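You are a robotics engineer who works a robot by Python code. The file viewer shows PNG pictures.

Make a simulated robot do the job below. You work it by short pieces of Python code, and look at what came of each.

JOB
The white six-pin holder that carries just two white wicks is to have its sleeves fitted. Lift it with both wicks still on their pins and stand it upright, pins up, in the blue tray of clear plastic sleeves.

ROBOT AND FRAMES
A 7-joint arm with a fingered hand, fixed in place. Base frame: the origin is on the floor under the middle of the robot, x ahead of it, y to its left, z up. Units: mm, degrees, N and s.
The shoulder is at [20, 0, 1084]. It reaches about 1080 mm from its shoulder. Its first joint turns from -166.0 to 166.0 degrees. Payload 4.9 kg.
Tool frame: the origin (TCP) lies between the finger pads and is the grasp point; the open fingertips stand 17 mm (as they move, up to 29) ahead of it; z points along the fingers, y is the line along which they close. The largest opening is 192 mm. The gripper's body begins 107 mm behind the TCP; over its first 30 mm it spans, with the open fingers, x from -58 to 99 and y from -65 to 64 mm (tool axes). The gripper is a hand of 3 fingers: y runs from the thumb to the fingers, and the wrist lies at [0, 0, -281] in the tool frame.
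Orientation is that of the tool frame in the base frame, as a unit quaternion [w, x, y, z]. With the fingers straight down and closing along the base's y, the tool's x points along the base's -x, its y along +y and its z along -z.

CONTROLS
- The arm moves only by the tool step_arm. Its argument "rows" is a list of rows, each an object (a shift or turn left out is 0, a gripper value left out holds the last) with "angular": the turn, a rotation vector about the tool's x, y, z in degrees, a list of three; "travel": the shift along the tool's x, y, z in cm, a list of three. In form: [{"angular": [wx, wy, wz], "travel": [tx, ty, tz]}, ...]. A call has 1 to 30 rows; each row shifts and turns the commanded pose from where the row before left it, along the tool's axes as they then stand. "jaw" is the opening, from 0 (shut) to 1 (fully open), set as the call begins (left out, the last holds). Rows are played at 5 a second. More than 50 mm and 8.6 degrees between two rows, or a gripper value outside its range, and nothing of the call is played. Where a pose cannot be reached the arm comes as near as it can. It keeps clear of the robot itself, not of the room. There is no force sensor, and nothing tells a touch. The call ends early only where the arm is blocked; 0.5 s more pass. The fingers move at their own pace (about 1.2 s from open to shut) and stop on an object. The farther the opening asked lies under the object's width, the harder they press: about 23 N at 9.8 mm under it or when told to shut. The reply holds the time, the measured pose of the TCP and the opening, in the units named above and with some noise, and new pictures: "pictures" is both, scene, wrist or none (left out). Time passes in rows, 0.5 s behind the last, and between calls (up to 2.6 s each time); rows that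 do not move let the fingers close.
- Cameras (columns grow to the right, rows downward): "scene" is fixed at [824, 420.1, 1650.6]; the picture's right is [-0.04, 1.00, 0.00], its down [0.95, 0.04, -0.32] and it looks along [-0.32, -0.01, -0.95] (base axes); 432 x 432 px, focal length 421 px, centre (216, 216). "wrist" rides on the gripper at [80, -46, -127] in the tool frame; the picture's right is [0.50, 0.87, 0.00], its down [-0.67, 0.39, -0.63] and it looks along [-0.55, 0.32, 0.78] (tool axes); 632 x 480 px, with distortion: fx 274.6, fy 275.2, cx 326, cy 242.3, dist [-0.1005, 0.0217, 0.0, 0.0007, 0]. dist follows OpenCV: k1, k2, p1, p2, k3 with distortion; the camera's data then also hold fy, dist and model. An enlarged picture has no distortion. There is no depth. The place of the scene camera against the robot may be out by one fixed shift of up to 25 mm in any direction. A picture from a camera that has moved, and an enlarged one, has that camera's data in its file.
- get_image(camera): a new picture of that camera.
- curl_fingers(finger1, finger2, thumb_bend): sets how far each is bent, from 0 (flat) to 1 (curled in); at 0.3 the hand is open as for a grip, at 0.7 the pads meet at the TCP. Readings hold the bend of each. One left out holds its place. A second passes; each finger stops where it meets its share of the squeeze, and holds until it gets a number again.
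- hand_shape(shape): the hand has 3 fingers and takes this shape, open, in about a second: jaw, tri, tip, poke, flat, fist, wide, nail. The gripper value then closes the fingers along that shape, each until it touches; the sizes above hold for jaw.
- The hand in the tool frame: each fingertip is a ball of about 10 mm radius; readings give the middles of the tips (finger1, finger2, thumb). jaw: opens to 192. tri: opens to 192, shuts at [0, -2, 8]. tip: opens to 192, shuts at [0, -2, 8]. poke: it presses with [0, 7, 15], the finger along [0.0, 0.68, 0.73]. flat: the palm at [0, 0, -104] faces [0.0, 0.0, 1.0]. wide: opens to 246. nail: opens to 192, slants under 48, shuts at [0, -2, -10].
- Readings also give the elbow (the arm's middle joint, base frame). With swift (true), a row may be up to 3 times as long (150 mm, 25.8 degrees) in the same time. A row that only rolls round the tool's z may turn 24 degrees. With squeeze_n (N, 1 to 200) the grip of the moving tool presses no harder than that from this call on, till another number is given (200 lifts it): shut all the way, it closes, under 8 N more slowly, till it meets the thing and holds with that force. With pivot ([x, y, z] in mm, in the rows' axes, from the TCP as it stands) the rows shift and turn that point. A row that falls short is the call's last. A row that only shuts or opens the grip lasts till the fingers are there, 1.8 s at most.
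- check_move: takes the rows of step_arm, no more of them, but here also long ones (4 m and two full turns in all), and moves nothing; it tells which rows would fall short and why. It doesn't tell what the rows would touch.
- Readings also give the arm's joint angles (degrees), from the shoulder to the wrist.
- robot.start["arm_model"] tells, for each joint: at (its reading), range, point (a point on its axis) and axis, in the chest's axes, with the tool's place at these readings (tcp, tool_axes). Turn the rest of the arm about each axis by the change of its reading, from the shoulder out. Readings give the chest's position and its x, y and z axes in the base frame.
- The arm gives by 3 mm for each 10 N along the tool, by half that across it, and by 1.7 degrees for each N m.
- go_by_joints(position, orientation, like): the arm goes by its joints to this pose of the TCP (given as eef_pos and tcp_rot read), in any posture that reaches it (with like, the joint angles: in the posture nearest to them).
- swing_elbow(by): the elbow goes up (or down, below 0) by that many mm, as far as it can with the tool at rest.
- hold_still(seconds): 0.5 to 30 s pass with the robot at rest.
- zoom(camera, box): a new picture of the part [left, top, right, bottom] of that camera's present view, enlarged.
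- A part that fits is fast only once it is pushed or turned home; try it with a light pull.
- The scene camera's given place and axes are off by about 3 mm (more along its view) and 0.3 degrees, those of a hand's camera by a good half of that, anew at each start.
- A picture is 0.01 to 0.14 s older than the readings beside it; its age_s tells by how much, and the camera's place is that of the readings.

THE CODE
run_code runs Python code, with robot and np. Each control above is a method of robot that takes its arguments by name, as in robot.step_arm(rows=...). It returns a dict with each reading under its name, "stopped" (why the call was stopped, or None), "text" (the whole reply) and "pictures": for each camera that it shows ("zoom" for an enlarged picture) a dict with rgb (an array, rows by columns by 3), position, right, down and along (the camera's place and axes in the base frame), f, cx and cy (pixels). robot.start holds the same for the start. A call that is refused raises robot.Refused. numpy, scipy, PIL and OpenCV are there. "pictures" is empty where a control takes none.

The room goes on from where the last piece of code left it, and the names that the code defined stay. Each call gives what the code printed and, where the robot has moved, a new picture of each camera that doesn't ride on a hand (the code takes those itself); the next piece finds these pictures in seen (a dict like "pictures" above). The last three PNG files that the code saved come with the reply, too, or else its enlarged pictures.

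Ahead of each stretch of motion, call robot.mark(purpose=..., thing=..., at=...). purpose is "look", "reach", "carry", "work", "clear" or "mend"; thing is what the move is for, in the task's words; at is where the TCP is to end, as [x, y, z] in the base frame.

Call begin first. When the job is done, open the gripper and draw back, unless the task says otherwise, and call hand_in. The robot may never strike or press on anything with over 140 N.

Request:
begin()

```text
The code runs in /workdir/runs/start0.
t: 0.0
eef_pos: [343.7, 251.6, 926.0]
tcp_rot: [0.0, 0.001, 1.0, 0.001]
width: 191.7
shape: jaw
bend: [0.3, 0.3, 0.3]
fingertips: [[90.8, 53.3, 7.4], [-91.3, 53.1, 7.8], [-0.3, -105.9, 7.7]]
joint angles: [-47.6, -7.0, 16.6, 118.4, 0.0, 52.0, -42.4]
elbow: [54.7, 37.8, 1434.8]
chest position: [0.2, -0.0, 1084.0]
chest axes: [[1.0, 0.0, 0.0], [0.0, 1.0, -0.0001], [0.0, 0.0001, 1.0]]
at 0 s; pictures: scene
```

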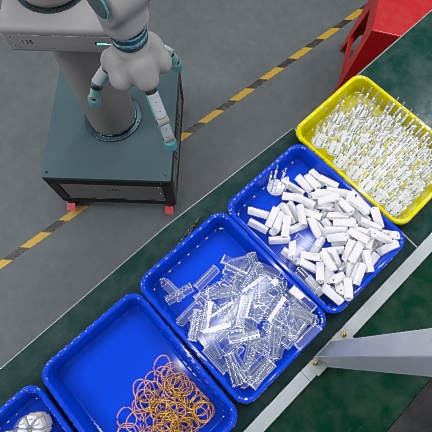

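```python
print(robot.start.keys())
for k,v in robot.start.items():
    if k!='pictures': print(k,v)
for k,v in robot.start['pictures'].items():
    print(k,{a:b for a,b in v.items() if a!='rgb'})
from PIL import Image
def sv(p,name,s=1):
    im=Image.fromarray(np.asarray(p['rgb']).astype(np.uint8))
    if s!=1: im=im.resize((im.width*s,im.height*s),Image.LANCZOS)
    im.save(name)
z1=robot.zoom(camera='scene',box=[220,135,410,325])
sv(z1['pictures']['zoom'],'z1.png',2)
z2=robot.zoom(camera='scene',box=[240,150,312,222])
sv(z2['pictures']['zoom'],'z2.png',2)
z3=robot.zoom(camera='scene',box=[135,205,335,405])
sv(z3['pictures']['zoom'],'z3.png',2)
print({a:b for a,b in z2['pictures']['zoom'].items() if a!='rgb'}, z2['pictures']['zoom']['rgb'].shape)
```

```text
dict_keys(['stopped', 'text', 't', 'eef_pos', 'tcp_rot', 'width', 'shape', 'bend', 'fingertips', 'joint angles', 'elbow', 'chest position', 'chest axes', 'pictures', 'arm_model'])
stopped None
text t: 0.0
eef_pos: [343.7, 251.6, 926.0]
tcp_rot: [0.0, 0.001, 1.0, 0.001]
width: 191.7
shape: jaw
bend: [0.3, 0.3, 0.3]
fingertips: [[90.8, 53.3, 7.4], [-91.3, 53.1, 7.8], [-0.3, -105.9, 7.7]]
joint angles: [-47.6, -7.0, 16.6, 118.4, 0.0, 52.0, -42.4]
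elbow: [54.7, 37.8, 1434.8]
chest position: [0.2, -0.0, 1084.0]
chest axes: [[1.0, 0.0, 0.0], [0.0, 1.0, -0.0001], [0.0, 0.0001, 1.0]]
t 0.0
eef_pos [343.7, 251.6, 926.0]
tcp_rot [0.0, 0.001, 1.0, 0.001]
width 191.7
shape jaw
bend [0.3, 0.3, 0.3]
fingertips [[90.8, 53.3, 7.4], [-91.3, 53.1, 7.8], [-0.3, -105.9, 7.7]]
joint angles [-47.6, -7.0, 16.6, 118.4, 0.0, 52.0, -42.4]
elbow [54.7, 37.8, 1434.8]
chest position [0.2, -0.0, 1084.0]
chest axes [[1.0, 0.0, 0.0], [0.0, 1.0, -0.0001], [0.0, 0.0001, 1.0]]
arm_model {'at': [-47.56, -6.99, 16.59, 118.4, -0.01, 52.0, -42.44], 'range': [[-164.0, 164.0], [-84.0, 118.0], [-26.0, 95.0], [2.0, 147.0], [-164.0, 164.0], [-115.0, 115.0], [-172.0, 172.0]], 'point': [[20.0, -0.1, -173.2], [20.0, -0.1, 0.2], [5.1, -16.3, 179.8], [51.8, 34.7, 351.5], [139.9, 131.1, 299.7], [342.6, 251.7, 123.4], [342.6, 251.7, 53.4]], 'axis': [[0.0, 0.0001, -1.0], [-0.738, 0.6748, 0.0], [-0.738, 0.6748, 0.0], [-0.738, 0.6748, 0.0], [0.5318, 0.5817, -0.6155], [-0.7381, 0.6747, -0.0001], [0.0001, 0.0, -1.0]], 'slides': [False, False, False, False, False, False, False], 'tcp': [342.7, 251.7, -157.7], 'tool_axes': [[-1.0, -0.0001, -0.0001], [-0.0001, 1.0, 0.0], [0.0001, 0.0, -1.0]]}
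scene {'position': array([ 824. ,  420.1, 1650.6]), 'right': array([-0.0373,  0.9993,  0.    ]), 'down': array([ 0.9469,  0.0353, -0.3195]), 'along': array([-0.3193, -0.0119, -0.9476]), 'f': 421.4, 'cx': 216.0, 'cy': 216.0, 'age_s': 0.09}
wrist {'position': array([ 262.6,  205.3, 1053.9]), 'right': array([-5.014e-01,  8.652e-01, -1.000e-04]), 'down': array([0.6698, 0.3882, 0.633 ]), 'along': array([ 0.5477,  0.3173, -0.7742]), 'f': 274.6, 'cx': 326.0, 'cy': 242.3, 'fy': 275.2, 'dist': array([-0.1005,  0.0217,  0.    ,  0.0007,  0.    ]), 'model': 'radial', 'age_s': 0.111}
{'position': array([ 824. ,  420.1, 1650.6]), 'right': array([-0.0373,  0.9993,  0.    ]), 'down': array([ 0.9469,  0.0353, -0.3195]), 'along': array([-0.3193, -0.0119, -0.9476]), 'f': 2528.3, 'cx': -144.0, 'cy': 396.0, 'age_s': 0.09} (432, 432, 3)
at 0 s; pictures: z1.png, z2.png, z3.png
```

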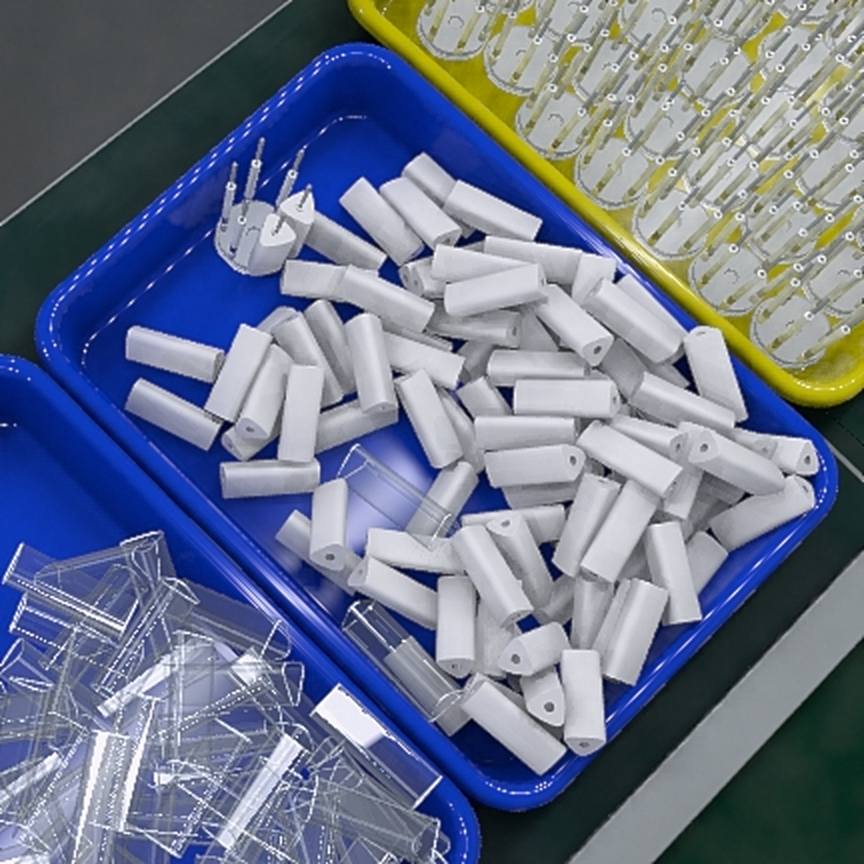

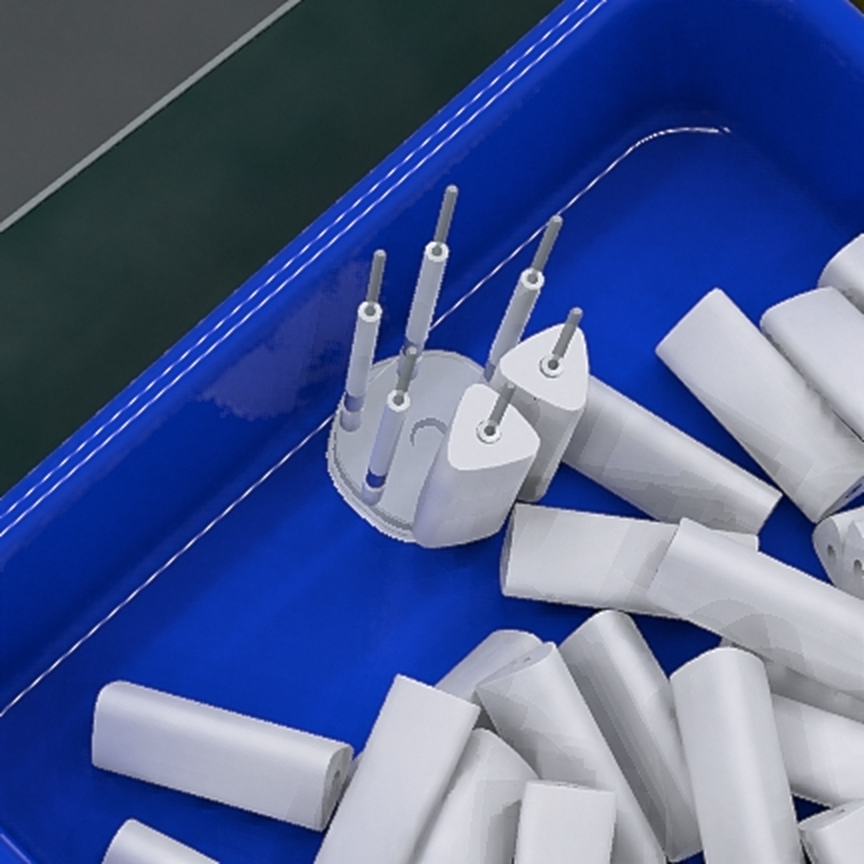

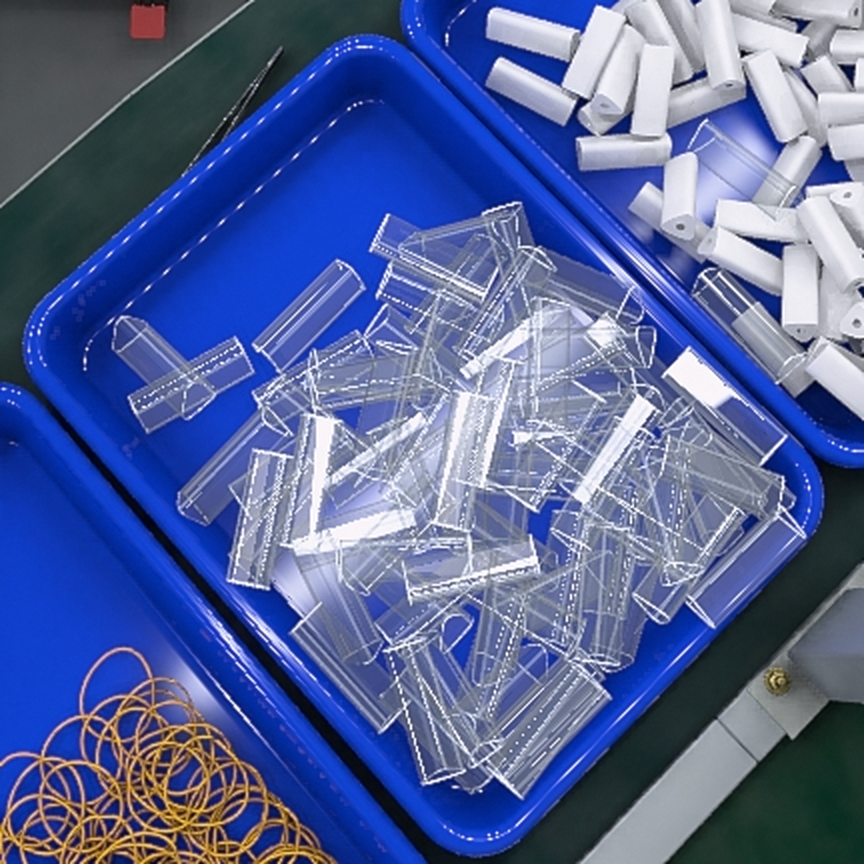

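```python
w0=robot.get_image(camera='wrist')['pictures']['wrist']
sv(w0,'w0.png',2)
z=robot.zoom(camera='scene',box=[0,360,72,432]); sv(z['pictures']['zoom'],'z1.png',1)
z=robot.get_image(camera='scene'); sv(z['pictures']['scene'],'s0.png',2)
s0=z['pictures']['scene']
```

```text
at 0 s; pictures: w0.png, z1.png, s0.png
```

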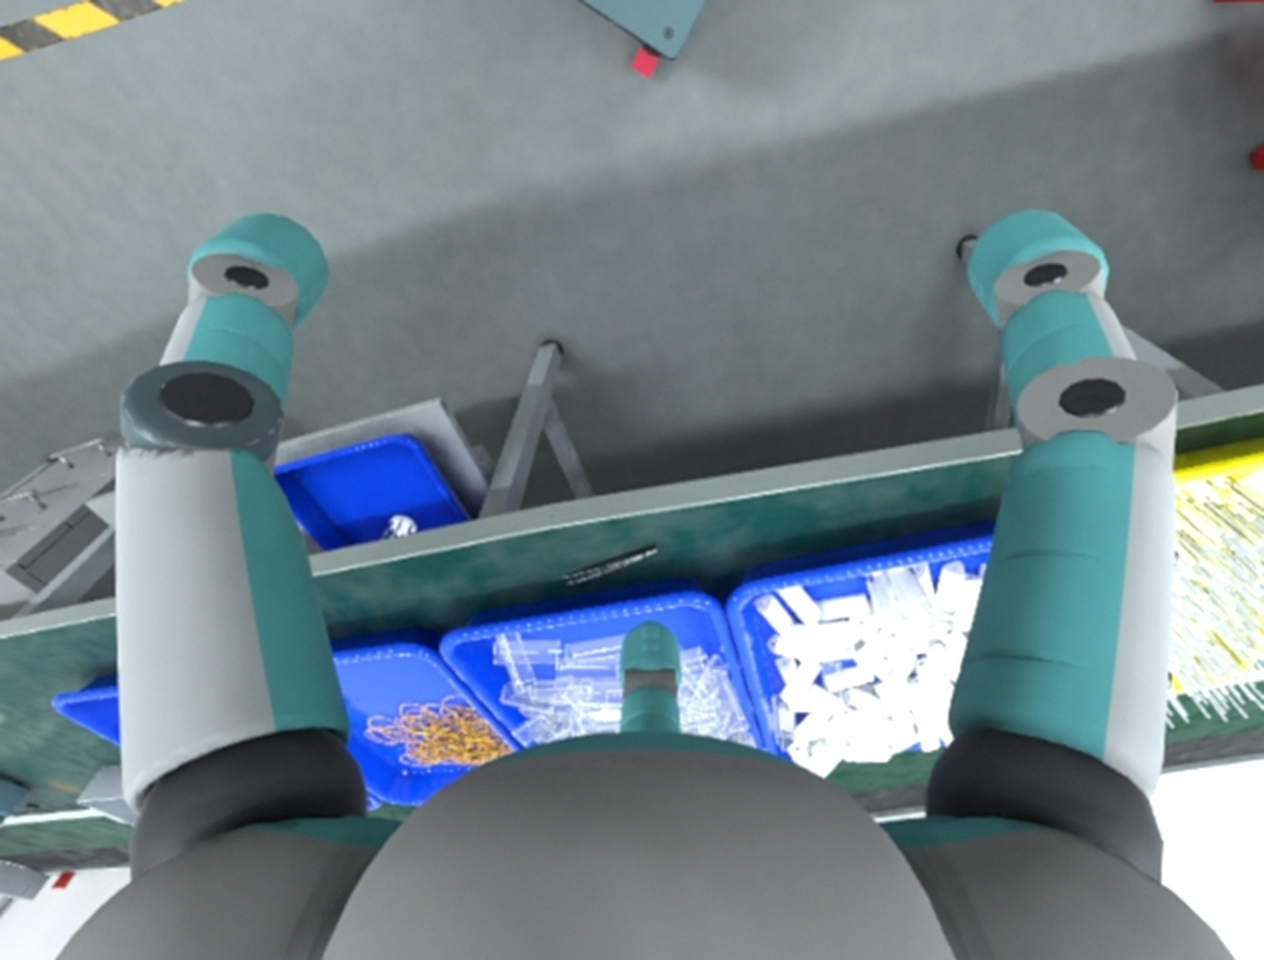

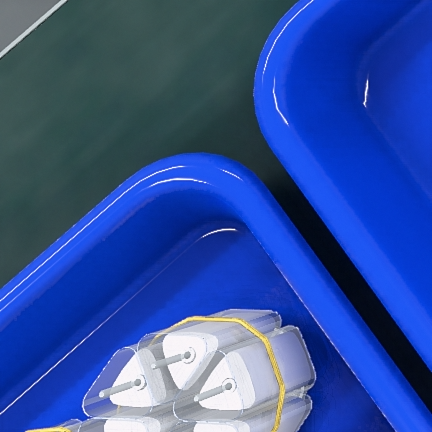

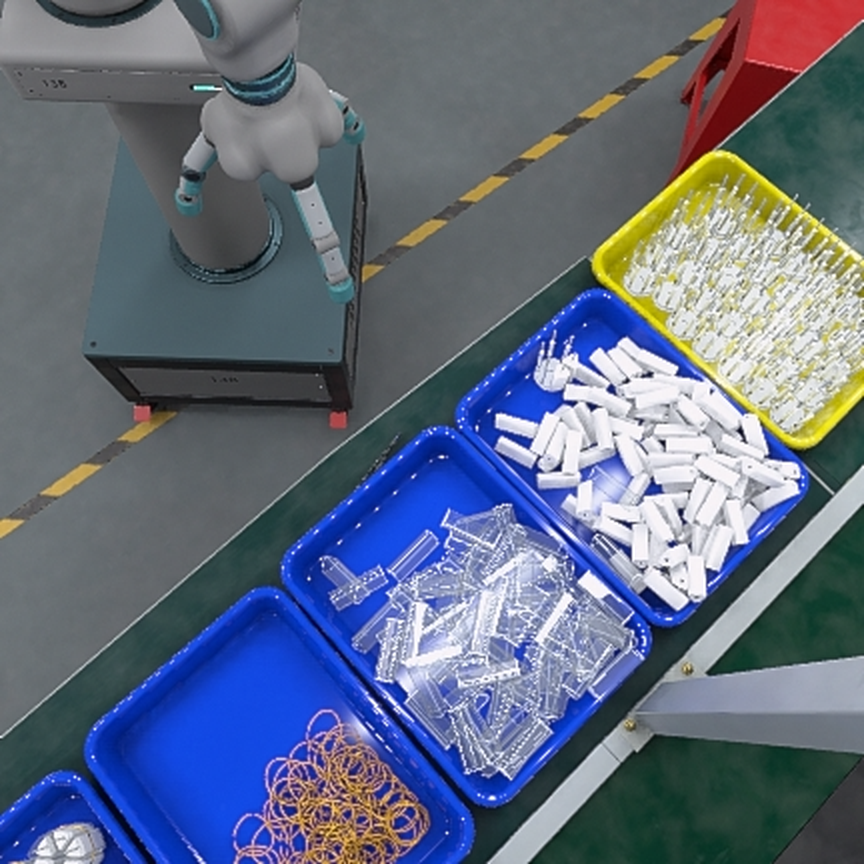

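```python
import cv2
from scipy.spatial.transform import Rotation as R
def ray(p,u,v):
    if 'dist' in p and p.get('dist') is not None and np.any(np.asarray(p['dist'])!=0):
        K=np.array([[p['f'],0,p['cx']],[0,p.get('fy',p['f']),p['cy']],[0,0,1]])
        xy=cv2.undistortPointsIter(np.array([[[u,v]]],float),K,np.asarray(p['dist'],float),None,None,(3,100,1e-9))[0,0]
    else:
        xy=[(u-p['cx'])/p['f'],(v-p['cy'])/p.get('fy',p['f'])]
    d=np.asarray(p['along'])+xy[0]*np.asarray(p['right'])+xy[1]*np.asarray(p['down'])
    return np.asarray(p['position'],float),d/np.linalg.norm(d)
def proj(p,X):
    X=np.atleast_2d(X)-np.asarray(p['position'])
    c=np.stack([X@np.asarray(p['right']),X@np.asarray(p['down']),X@np.asarray(p['along'])],1)
    x=c[:,0]/c[:,2];y=c[:,1]/c[:,2]
    if p.get('dist') is not None:
        k1,k2,p1,p2,k3=p['dist'];r2=x*x+y*y;rad=1+k1*r2+k2*r2**2+k3*r2**3
        x,y=x*rad+2*p1*x*y+p2*(r2+2*x*x),y*rad+p1*(r2+2*y*y)+2*p2*x*y
    return np.stack([p['cx']+p['f']*x,p['cy']+p.get('fy',p['f'])*y],1)
def atz(p,u,v,z,off=np.zeros(3)):
    o,d=ray(p,u,v);o=o+off;return o+d*(z-o[2])/d[2]
def tri(rays):
    A=np.zeros((3,3));b=np.zeros(3)
    for o,d in rays:
        M=np.eye(3)-np.outer(d,d);A+=M;b+=M@o
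    X=np.linalg.solve(A,b)
    return X,[float(np.linalg.norm(np.cross(X-o,d))) for o,d in rays]
def q2R(q): return R.from_quat([q[1],q[2],q[3],q[0]]).as_matrix()
np.set_printoptions(precision=1,suppress=True)
st=robot.start
R0=q2R(st['tcp_rot']);P0=np.array(st['eef_pos'])
tips=np.array(st['fingertips'])@R0.T+P0
print(tips, proj(s0,tips))
wa=robot.zoom(camera='wrist',box=[400,250,510,360])['pictures']['zoom']; sv(wa,'z1.png',2); print(wa['rgb'].shape)
wb=robot.zoom(camera='wrist',box=[260,240,420,400])['pictures']['zoom']; sv(wb,'z2.png',2)
sa=robot.zoom(camera='scene',box=[70,30,200,160])['pictures']['zoom']
im=cv2.resize(np.asarray(sa['rgb']).astype(np.uint8),None,fx=2,fy=2,interpolation=cv2.INTER_CUBIC)
for u,v in proj(sa,tips): cv2.circle(im,(int(u*2),int(v*2)),4,(255,0,0),-1)
Image.fromarray(im).save('z3.png')
print(proj(sa,tips)*2)
```

```text
[[253.  305.1 918.7]
 [435.1 304.5 918.3]
 [343.8 145.7 918.1]] [[171.   66.7]
 [164.1 144.9]
 [ 89.1 101.9]]
(479, 632, 3)
[[671.5 243.7]
 [625.3 763.4]
 [126.7 477.8]]
at 0 s; pictures: z1.png, z2.png, z3.png
```

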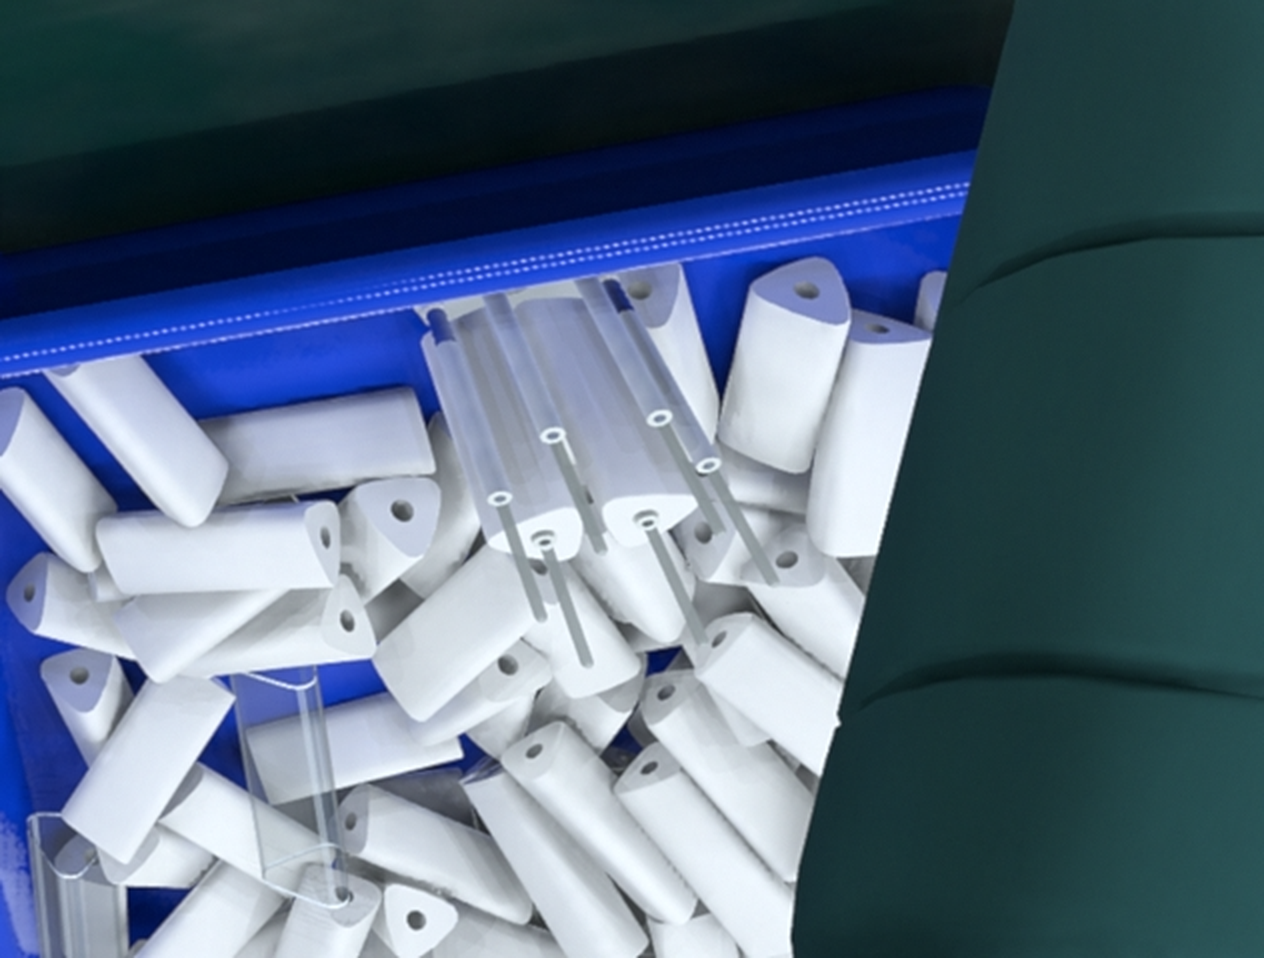

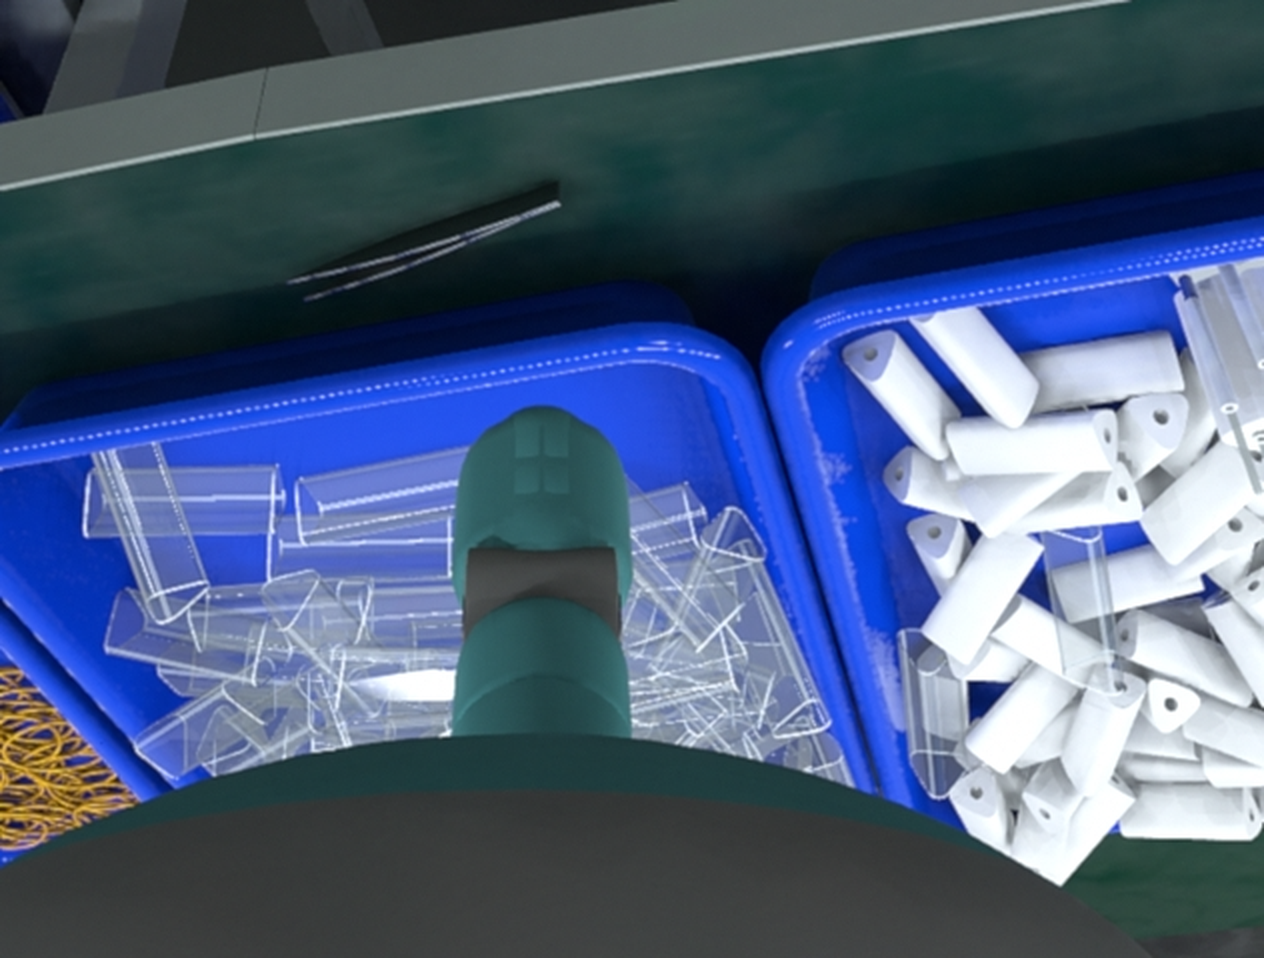

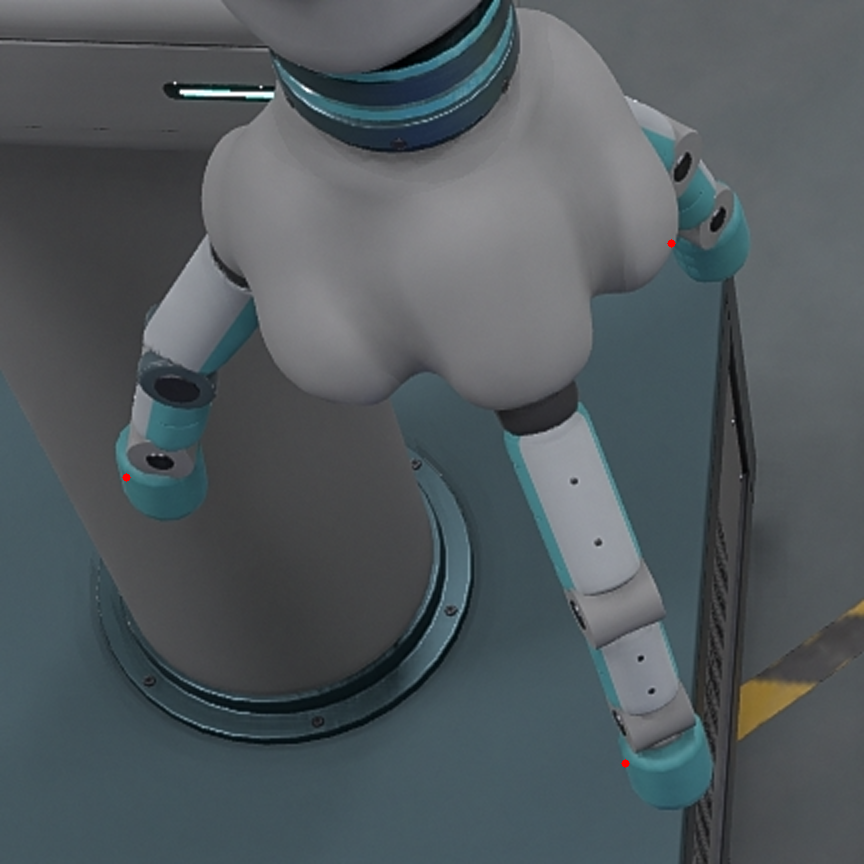

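```python
from scipy.optimize import least_squares
sz=z2['pictures']['zoom']
S_ring=np.array([(370,311),(436,251),(532,279),(551,365),(489,431),(399,400)])/2
S_tip=np.array([(380,253),(452,189),(557,219),(577,312),(510,385),(413,351)])/2
W_ring=np.array([(552,435),(659,418),(708,465),(647,519),(544,540),(499,497)])/2
W_tip=np.array([(601,549),(720,529),(774,581),(702,641),(588,662),(541,617)])/2
T_px=np.array([(712,243),(667,768),(163,480)])/2
def shifted(p,off):
    q=dict(p);q['position']=np.asarray(p['position'])+off;return q
def hexa(cx,cy,r,a,z): 
    t=a-np.arange(6)*np.pi/3
    return np.stack([cx+r*np.cos(t),cy+r*np.sin(t),np.full(6,z)],1)
def res(x):
    off=x[:3];cx,cy,r,a,z1_,z2_=x[3:]
    s=shifted(sz,off)
    H1=hexa(cx,cy,r,a,z1_);H2=hexa(cx,cy,r,a,z2_)
    return np.concatenate([(proj(s,H1)-S_ring).ravel(),(proj(s,H2)-S_tip).ravel()*.3,(proj(wa,H1)-W_ring).ravel(),(proj(wa,H2)-W_tip).ravel()*.5,(proj(shifted(sa,off),tips)-T_px).ravel()*.3,off/25])
f=least_squares(res,[0,-13,0,470,530,20,-2.3,800,820])
print(f.x,np.degrees(f.x[6]),f.fun)
off=f.x[:3]
for i in range(6):
    print(tri([ray(shifted(sz,off),*S_ring[i]),ray(wa,*W_ring[i])]),tri([ray(shifted(sz,off),*S_tip[i]),ray(wa,*W_tip[i])]))
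```

```text
[ -0.5 -11.7   0.7 448.1 530.5  17.7  -1.8 809.1 833.1] -105.43326320789167 [-0.8  0.6  0.7  0.5 -0.3 -0.1  3.3  0.7 -0.2 -1.8 -2.7  0.   0.8  0.6
  0.6  0.9 -0.7  0.6  0.3  0.  -0.2 -1.6 -0.3 -0.7 -0.4 -0.4 -0.  -0.1
 -0.5 -0.4  1.   2.3  1.1 -0.7 -1.2 -0.8  0.4  0.8 -0.9  1.7 -2.1  0.2
  0.3 -0.   1.8 -1.6  0.8 -1.  -0.4  0.7 -0.2 -0.1  0.4  0.3 -0.  -0.5
  0. ]
(array([443.3, 513.7, 809.2]), [0.11491179735519946, 0.11491179735530718]) (array([442.8, 512.5, 833.1]), [0.08556547697450056, 0.08556547697459901])
(array([430.8, 525.8, 809.3]), [0.005189208584129329, 0.005189208584002784]) (array([429.6, 525.5, 832.8]), [0.008185146446270636, 0.00818514644632185])
(array([435.7, 543.3, 809.2]), [0.04486094611412765, 0.04486094611411801]) (array([434.8, 544.1, 833. ]), [0.0671667020191406, 0.06716670201889915])
(array([452.3, 546.6, 808.7]), [0.11369374102953508, 0.11369374102944355]) (array([452.8, 547.2, 833.1]), [0.016641737946721535, 0.01664173794675249])
(array([465.8, 535.1, 808.9]), [0.014607989028939393, 0.014607989029101893]) (array([467.2, 535.3, 833.1]), [0.04231127381206564, 0.04231127381186652])
(array([460.6, 518.8, 809. ]), [0.15678621608421628, 0.15678621608412982]) (array([461.5, 518.2, 833.2]), [0.06559732661036287, 0.06559732661041418])
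at 0 s; pictures: none, as the robot has not moved
```

```python
S=shifted(sz,off)
for z in range(745,775,3): print(z,proj(S,[448.1,530.5,z])*2, proj(S,[443.3,513.7,z])*2,proj(S,[460.6,518.8,z])*2)
zz=robot.zoom(camera='scene',box=[258,162,298,202])['pictures']['zoom']; sv(zz,'z1.png',2)
wc=robot.zoom(camera='wrist',box=[425,275,480,330])['pictures']['zoom']; sv(wc,'z2.png',2)
sb=robot.zoom(camera='scene',box=[170,200,270,300])['pictures']['zoom']; sv(sb,'z3.png',2)
```

```text
745 [[416.  473.4]] [[329.  447.4]] [[355.6 531.5]]
748 [[418.1 467.5]] [[330.8 441.4]] [[357.5 525.7]]
751 [[420.1 461.5]] [[332.6 435.4]] [[359.4 519.9]]
754 [[422.2 455.6]] [[334.4 429.4]] [[361.3 514.1]]
757 [[424.3 449.6]] [[336.2 423.3]] [[363.2 508.2]]
760 [[426.4 443.5]] [[338.1 417.2]] [[365.2 502.3]]
763 [[428.5 437.4]] [[339.9 411.1]] [[367.1 496.4]]
766 [[430.6 431.3]] [[341.8 404.9]] [[369.1 490.4]]
769 [[432.8 425.2]] [[343.6 398.7]] [[371.  484.4]]
772 [[434.9 419. ]] [[345.5 392.4]] [[373.  478.4]]
at 0 s; pictures: z1.png, z2.png, z3.png
```

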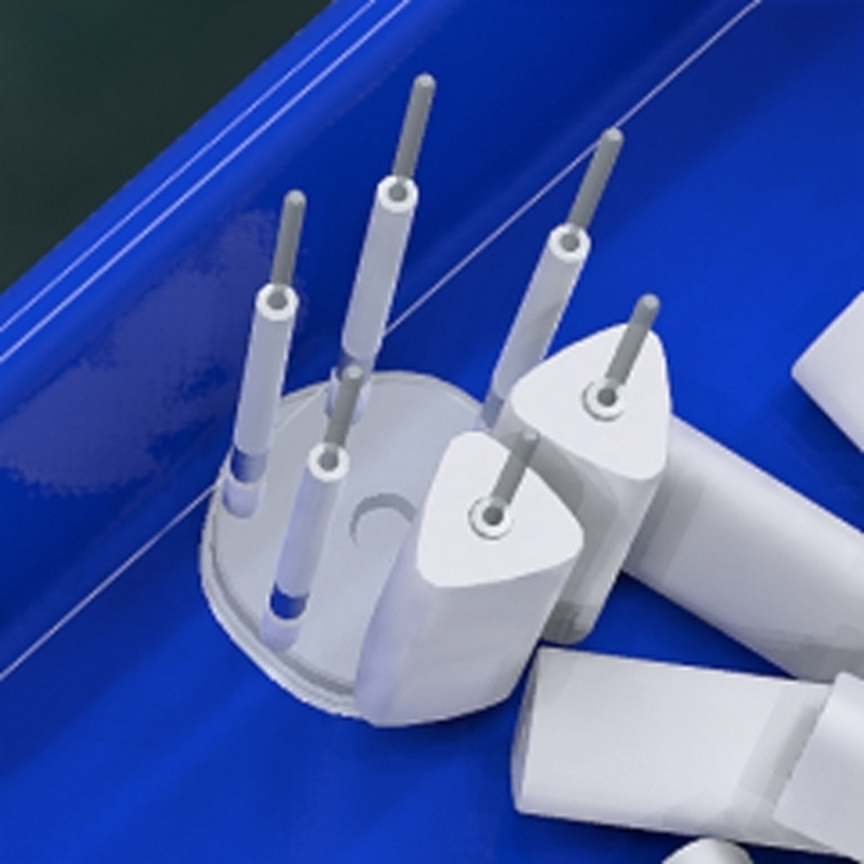

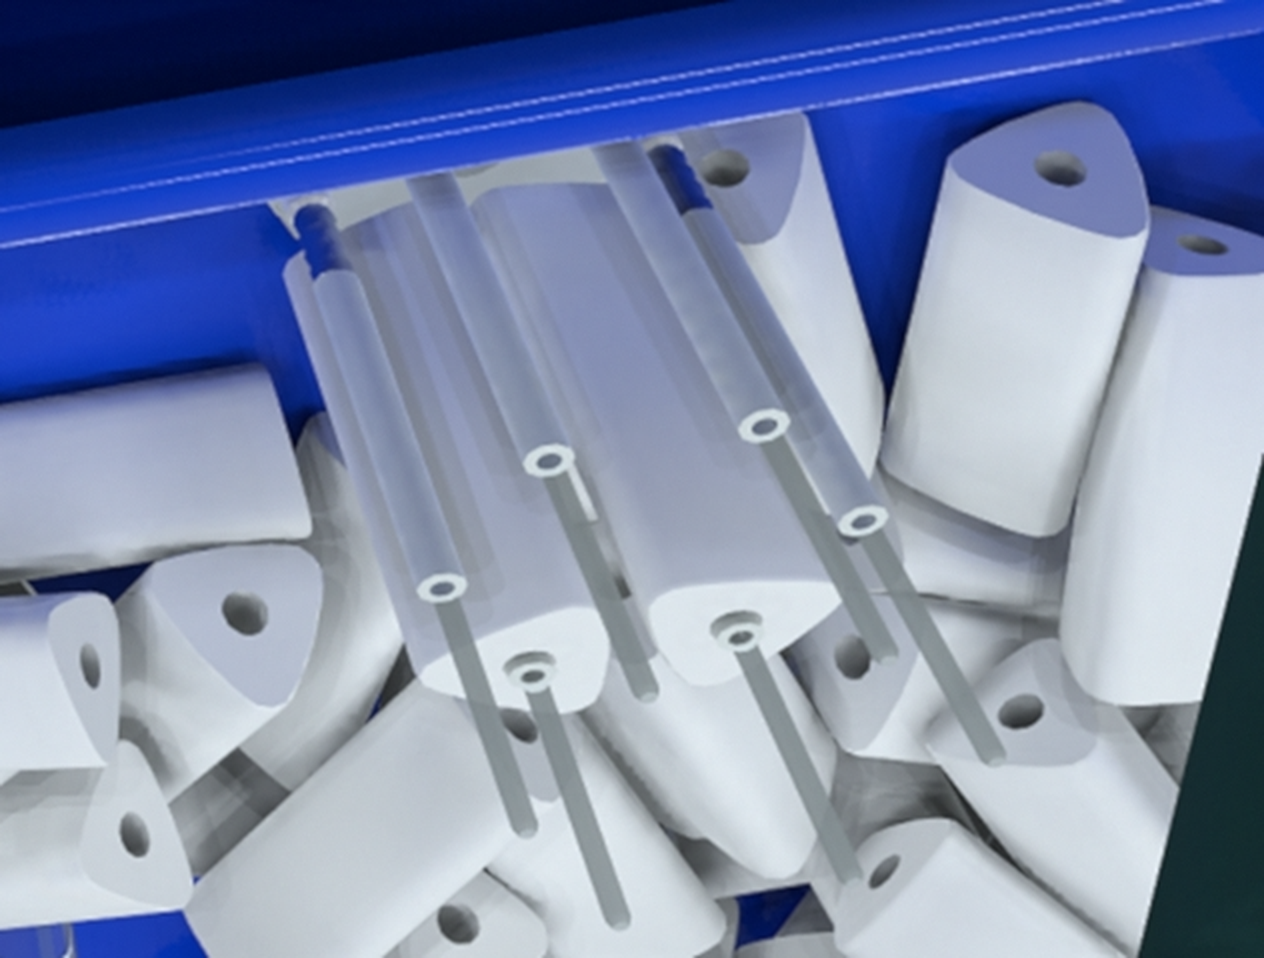

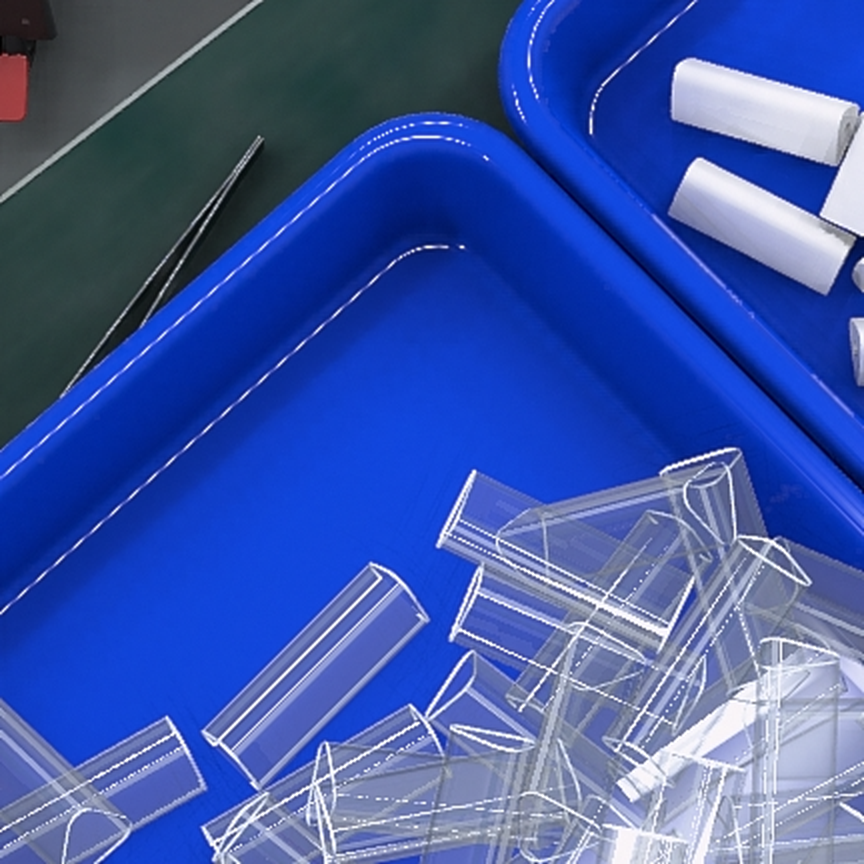

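```python
def plane(p,a,b):
    o,d1=ray(p,*(np.array(a)/2));_,d2=ray(p,*(np.array(b)/2));n=np.cross(d1,d2);return o,n/np.linalg.norm(n)
def hit(p,a,pl):
    o,d=ray(p,*(np.array(a)/2));return o+d*((pl[0]-o)@pl[1])/(d@pl[1])
C=np.array([448.1,530.5]); u=np.array([np.cos(np.radians(44.5)),np.sin(np.radians(44.5))]); v=np.array([-u[1],u[0]])
def loc(X): X=np.asarray(X);return np.array([(X[:2]-C)@u,(X[:2]-C)@v,X[2]])
po=plane(wa,(0,318),(975,150)); pi_=plane(wa,(0,380),(968,215))
for a in [(0,540),(575,0)]: print('outer',hit(S,a,po),loc(hit(S,a,po)))
for a in [(0,615),(655,0)]: print('inner',hit(S,a,pi_),loc(hit(S,a,pi_)))
ZZ=shifted(zz,off)
print('wick corners')
for a in [(465,435),(425,582),(582,550),(510,400),(655,325),(655,478)]: print(loc(atz(ZZ,a[0]/2,a[1]/2,808)))
print('base edge')
for a in [(201,560),(235,645),(300,700),(350,717),(400,372),(260,415)]:
    for z in (759,762): print(z,loc(atz(ZZ,a[0]/2,a[1]/2,z)),np.linalg.norm(loc(atz(ZZ,a[0]/2,a[1]/2,z))[:2]))
print('floor crease')
for a in [(0,715),(300,445),(630,148)]: print(loc(atz(S,a[0]/2,a[1]/2,760)))
# wick top corners, stereo
print(tri([ray(ZZ,655/2,325/2),ray(wc,842/2,592/2)]))
# lying wick hole
print('lying wick', tri([ray(S,338/2,783/2),ray(wa,200/2,510/2)]))
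SB=shifted(sb,off)
print('sleeve tray')
for a in [(0,612),(400,255),(465,247),(680,450),(440,545),(475,470),(375,563),(205,735),(170,717),(500,535),(660,470)]: print(a,atz(SB,a[0]/2,a[1]/2,762),loc(atz(SB,a[0]/2,a[1]/2,762)))
# top-down rectified view
def ortho(p,z,c,half,s=4):
    g=np.arange(-half,half,1/s)
    A,B=np.meshgrid(g,g,indexing='ij')
    X=np.stack([c[0]+A*u[0]+B*v[0],c[1]+A*u[1]+B*v[1],np.full(A.shape,z)],-1).reshape(-1,3)
    px=proj(p,X).reshape(A.shape+(2,)).astype(np.float32)
    return cv2.remap(np.asarray(p['rgb']).astype(np.uint8),px[...,0]-.5,px[...,1]-.5,cv2.INTER_CUBIC)
Image.fromarray(np.hstack([ortho(S,790,C+20*u,80),ortho(wa,790,C+20*u,80)])).save('z1.png')
```

```text
outer [479.  448.8 780.5] [-35.3 -79.9 780.5]
outer [365.4 556.3 783.9] [-40.9  76.4 783.9]
inner [495.5 448.9 785.1] [-23.4 -91.5 785.1]
inner [367.  570.9 788. ] [-29.6  85.6 788. ]
wick corners
[  7.6  -4.4 808. ]
[ 16.2 -18.7 808. ]
[ 24.4  -4.6 808. ]
[  8.    1.6 808. ]
[ 12.1  18.3 808. ]
[ 23.8   6.3 808. ]
base edge
759 [-11.2 -15.2 759. ] 18.850538437548185
762 [-10.5 -16.3 762. ] 19.40850093419882
759 [ -1.9 -19.3 759. ] 19.41715474649346
762 [ -1.2 -20.4 762. ] 20.477821084770977
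759 [  7.2 -18.7 759. ] 19.98850325724068
762 [  7.8 -19.8 762. ] 21.240681776186666
759 [ 12.1 -16.1 759. ] 20.150966075057784
762 [ 12.7 -17.2 762. ] 21.39372777565226
759 [-12.3  15.7 759. ] 19.946269749939738
762 [-11.7  14.5 762. ] 18.576344420755483
759 [-18.8   1.2 759. ] 18.8586950071385
762 [-18.1  -0.  762. ] 18.146888845088093
floor crease
[-14.9 -97.7 760. ]
[-16. -18. 760.]
[-17.3  73.1 760. ]
(array([444.2, 551.7, 808. ]), [0.3510201398363313, 0.35102013983618024])
lying wick (array([521.8, 512.2, 775. ]), [0.5696779582648926, 0.5696779582649151])
sleeve tray
(0, 612) [650.9 303.7 762. ] [ -14.3 -303.9  762. ]
(400, 255) [555.2 399.  762. ] [ -15.8 -168.9  762. ]
(465, 247) [552.5 415.5 762. ] [  -6.1 -155.2  762. ]
(680, 450) [603.6 471.  762. ] [  69.2 -151.4  762. ]
(440, 545) [630.  411.7 762. ] [  46.5 -212.2  762. ]
(475, 470) [610.6 419.8 762. ] [  38.4 -192.8  762. ]
(375, 563) [635.1 395.8 762. ] [  39.  -227.2  762. ]
(205, 735) [679.3 356.  762. ] [  42.6 -286.6  762. ]
(170, 717) [675.2 347.2 762. ] [  33.5 -290.   762. ]
(500, 535) [626.9 426.6 762. ] [  54.7 -199.5  762. ]
(660, 470) [608.9 466.1 762. ] [  69.5 -158.6  762. ]
at 0 s; pictures: z1.png
```

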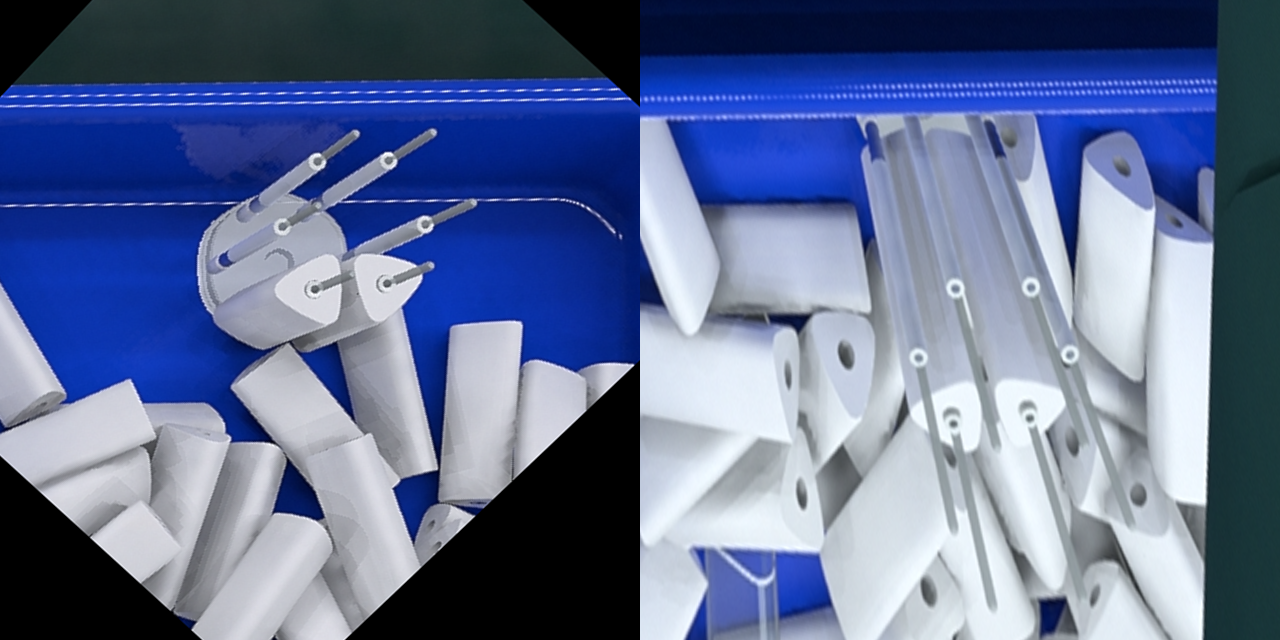

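```python
def Rdown(yaw):
    return R.from_euler('z',yaw,degrees=True).as_matrix()@np.diag([-1.,1.,-1.])
cmdP=P0.copy(); cmdR=Rdown(0)
def rows_for(poses,P,Rm):
    rows=[]
    for p,r in poses:
        t=Rm.T@(np.asarray(p)-P)/10; w=np.degrees(R.from_matrix(Rm.T@r).as_rotvec())
        rows.append({'travel':[float(a) for a in t],'angular':[float(a) for a in w]}); P=np.asarray(p,float);Rm=r
    return rows
def ease(n):
    s=np.arange(1,n+1)/n; return (1-np.cos(np.pi*s))/2
def show(r):
    print(r['text']); 
YAW=14.5
hov=np.array([448.1,530.5,878.])
poses=[]
for s in ease(11):
    p=cmdP+(hov-cmdP)*s; p[2]=cmdP[2]+(hov[2]-cmdP[2])*s**2
    poses.append((p,Rdown(YAW*s)))
rows=rows_for(poses,cmdP,cmdR)
print(robot.check_move(rows=rows)['text'])
robot.mark(purpose='reach',thing='white six-pin holder with two wicks',at=[448.1,530.5,833])
r=robot.step_arm(rows=rows,jaw=0.3,pictures='wrist'); show(r)
cmdP,cmdR=poses[-1]
w1=robot.get_image(camera='wrist')['pictures']['wrist']; sv(w1,'w1.png',2)
c=proj(w1,[448.1,530.5,815])[0]; print(c)
w1z=robot.zoom(camera='wrist',box=[int(c[0]-80),int(c[1]-70),int(c[0]+80),int(c[1]+50)])['pictures']['zoom']; sv(w1z,'z1.png',2)
```

```text
every row is in reach
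fingertips at the last pose, as now bent (base frame): [[346.0, 559.0, 870.0], [522.0, 605.0, 870.0], [473.0, 428.0, 870.0]]
t: 2.7
eef_pos: [449.4, 531.3, 875.6]
tcp_rot: [0.0, -0.126, 0.992, -0.001]
width: 53.8
shape: jaw
bend: [0.64, 0.64, 0.59]
fingertips: [[23.7, 14.2, 4.7], [-23.7, 13.8, 3.9], [0.4, -32.6, 5.0]]
joint angles: [-56.8, 41.1, 9.4, 65.2, 0.0, 64.4, -47.7]
elbow: [173.6, 235.9, 1302.8]
joints allow a turn about the tool's z of: [220.0, -120.0]
chest position: [0.3, -0.0, 1084.0]
chest axes: [[1.0, 0.0, -0.0001], [0.0, 1.0, -0.0001], [0.0001, 0.0001, 1.0]]
[326.1 176.2]
at 3 s; pictures: scene, w1.png, z1.png
```

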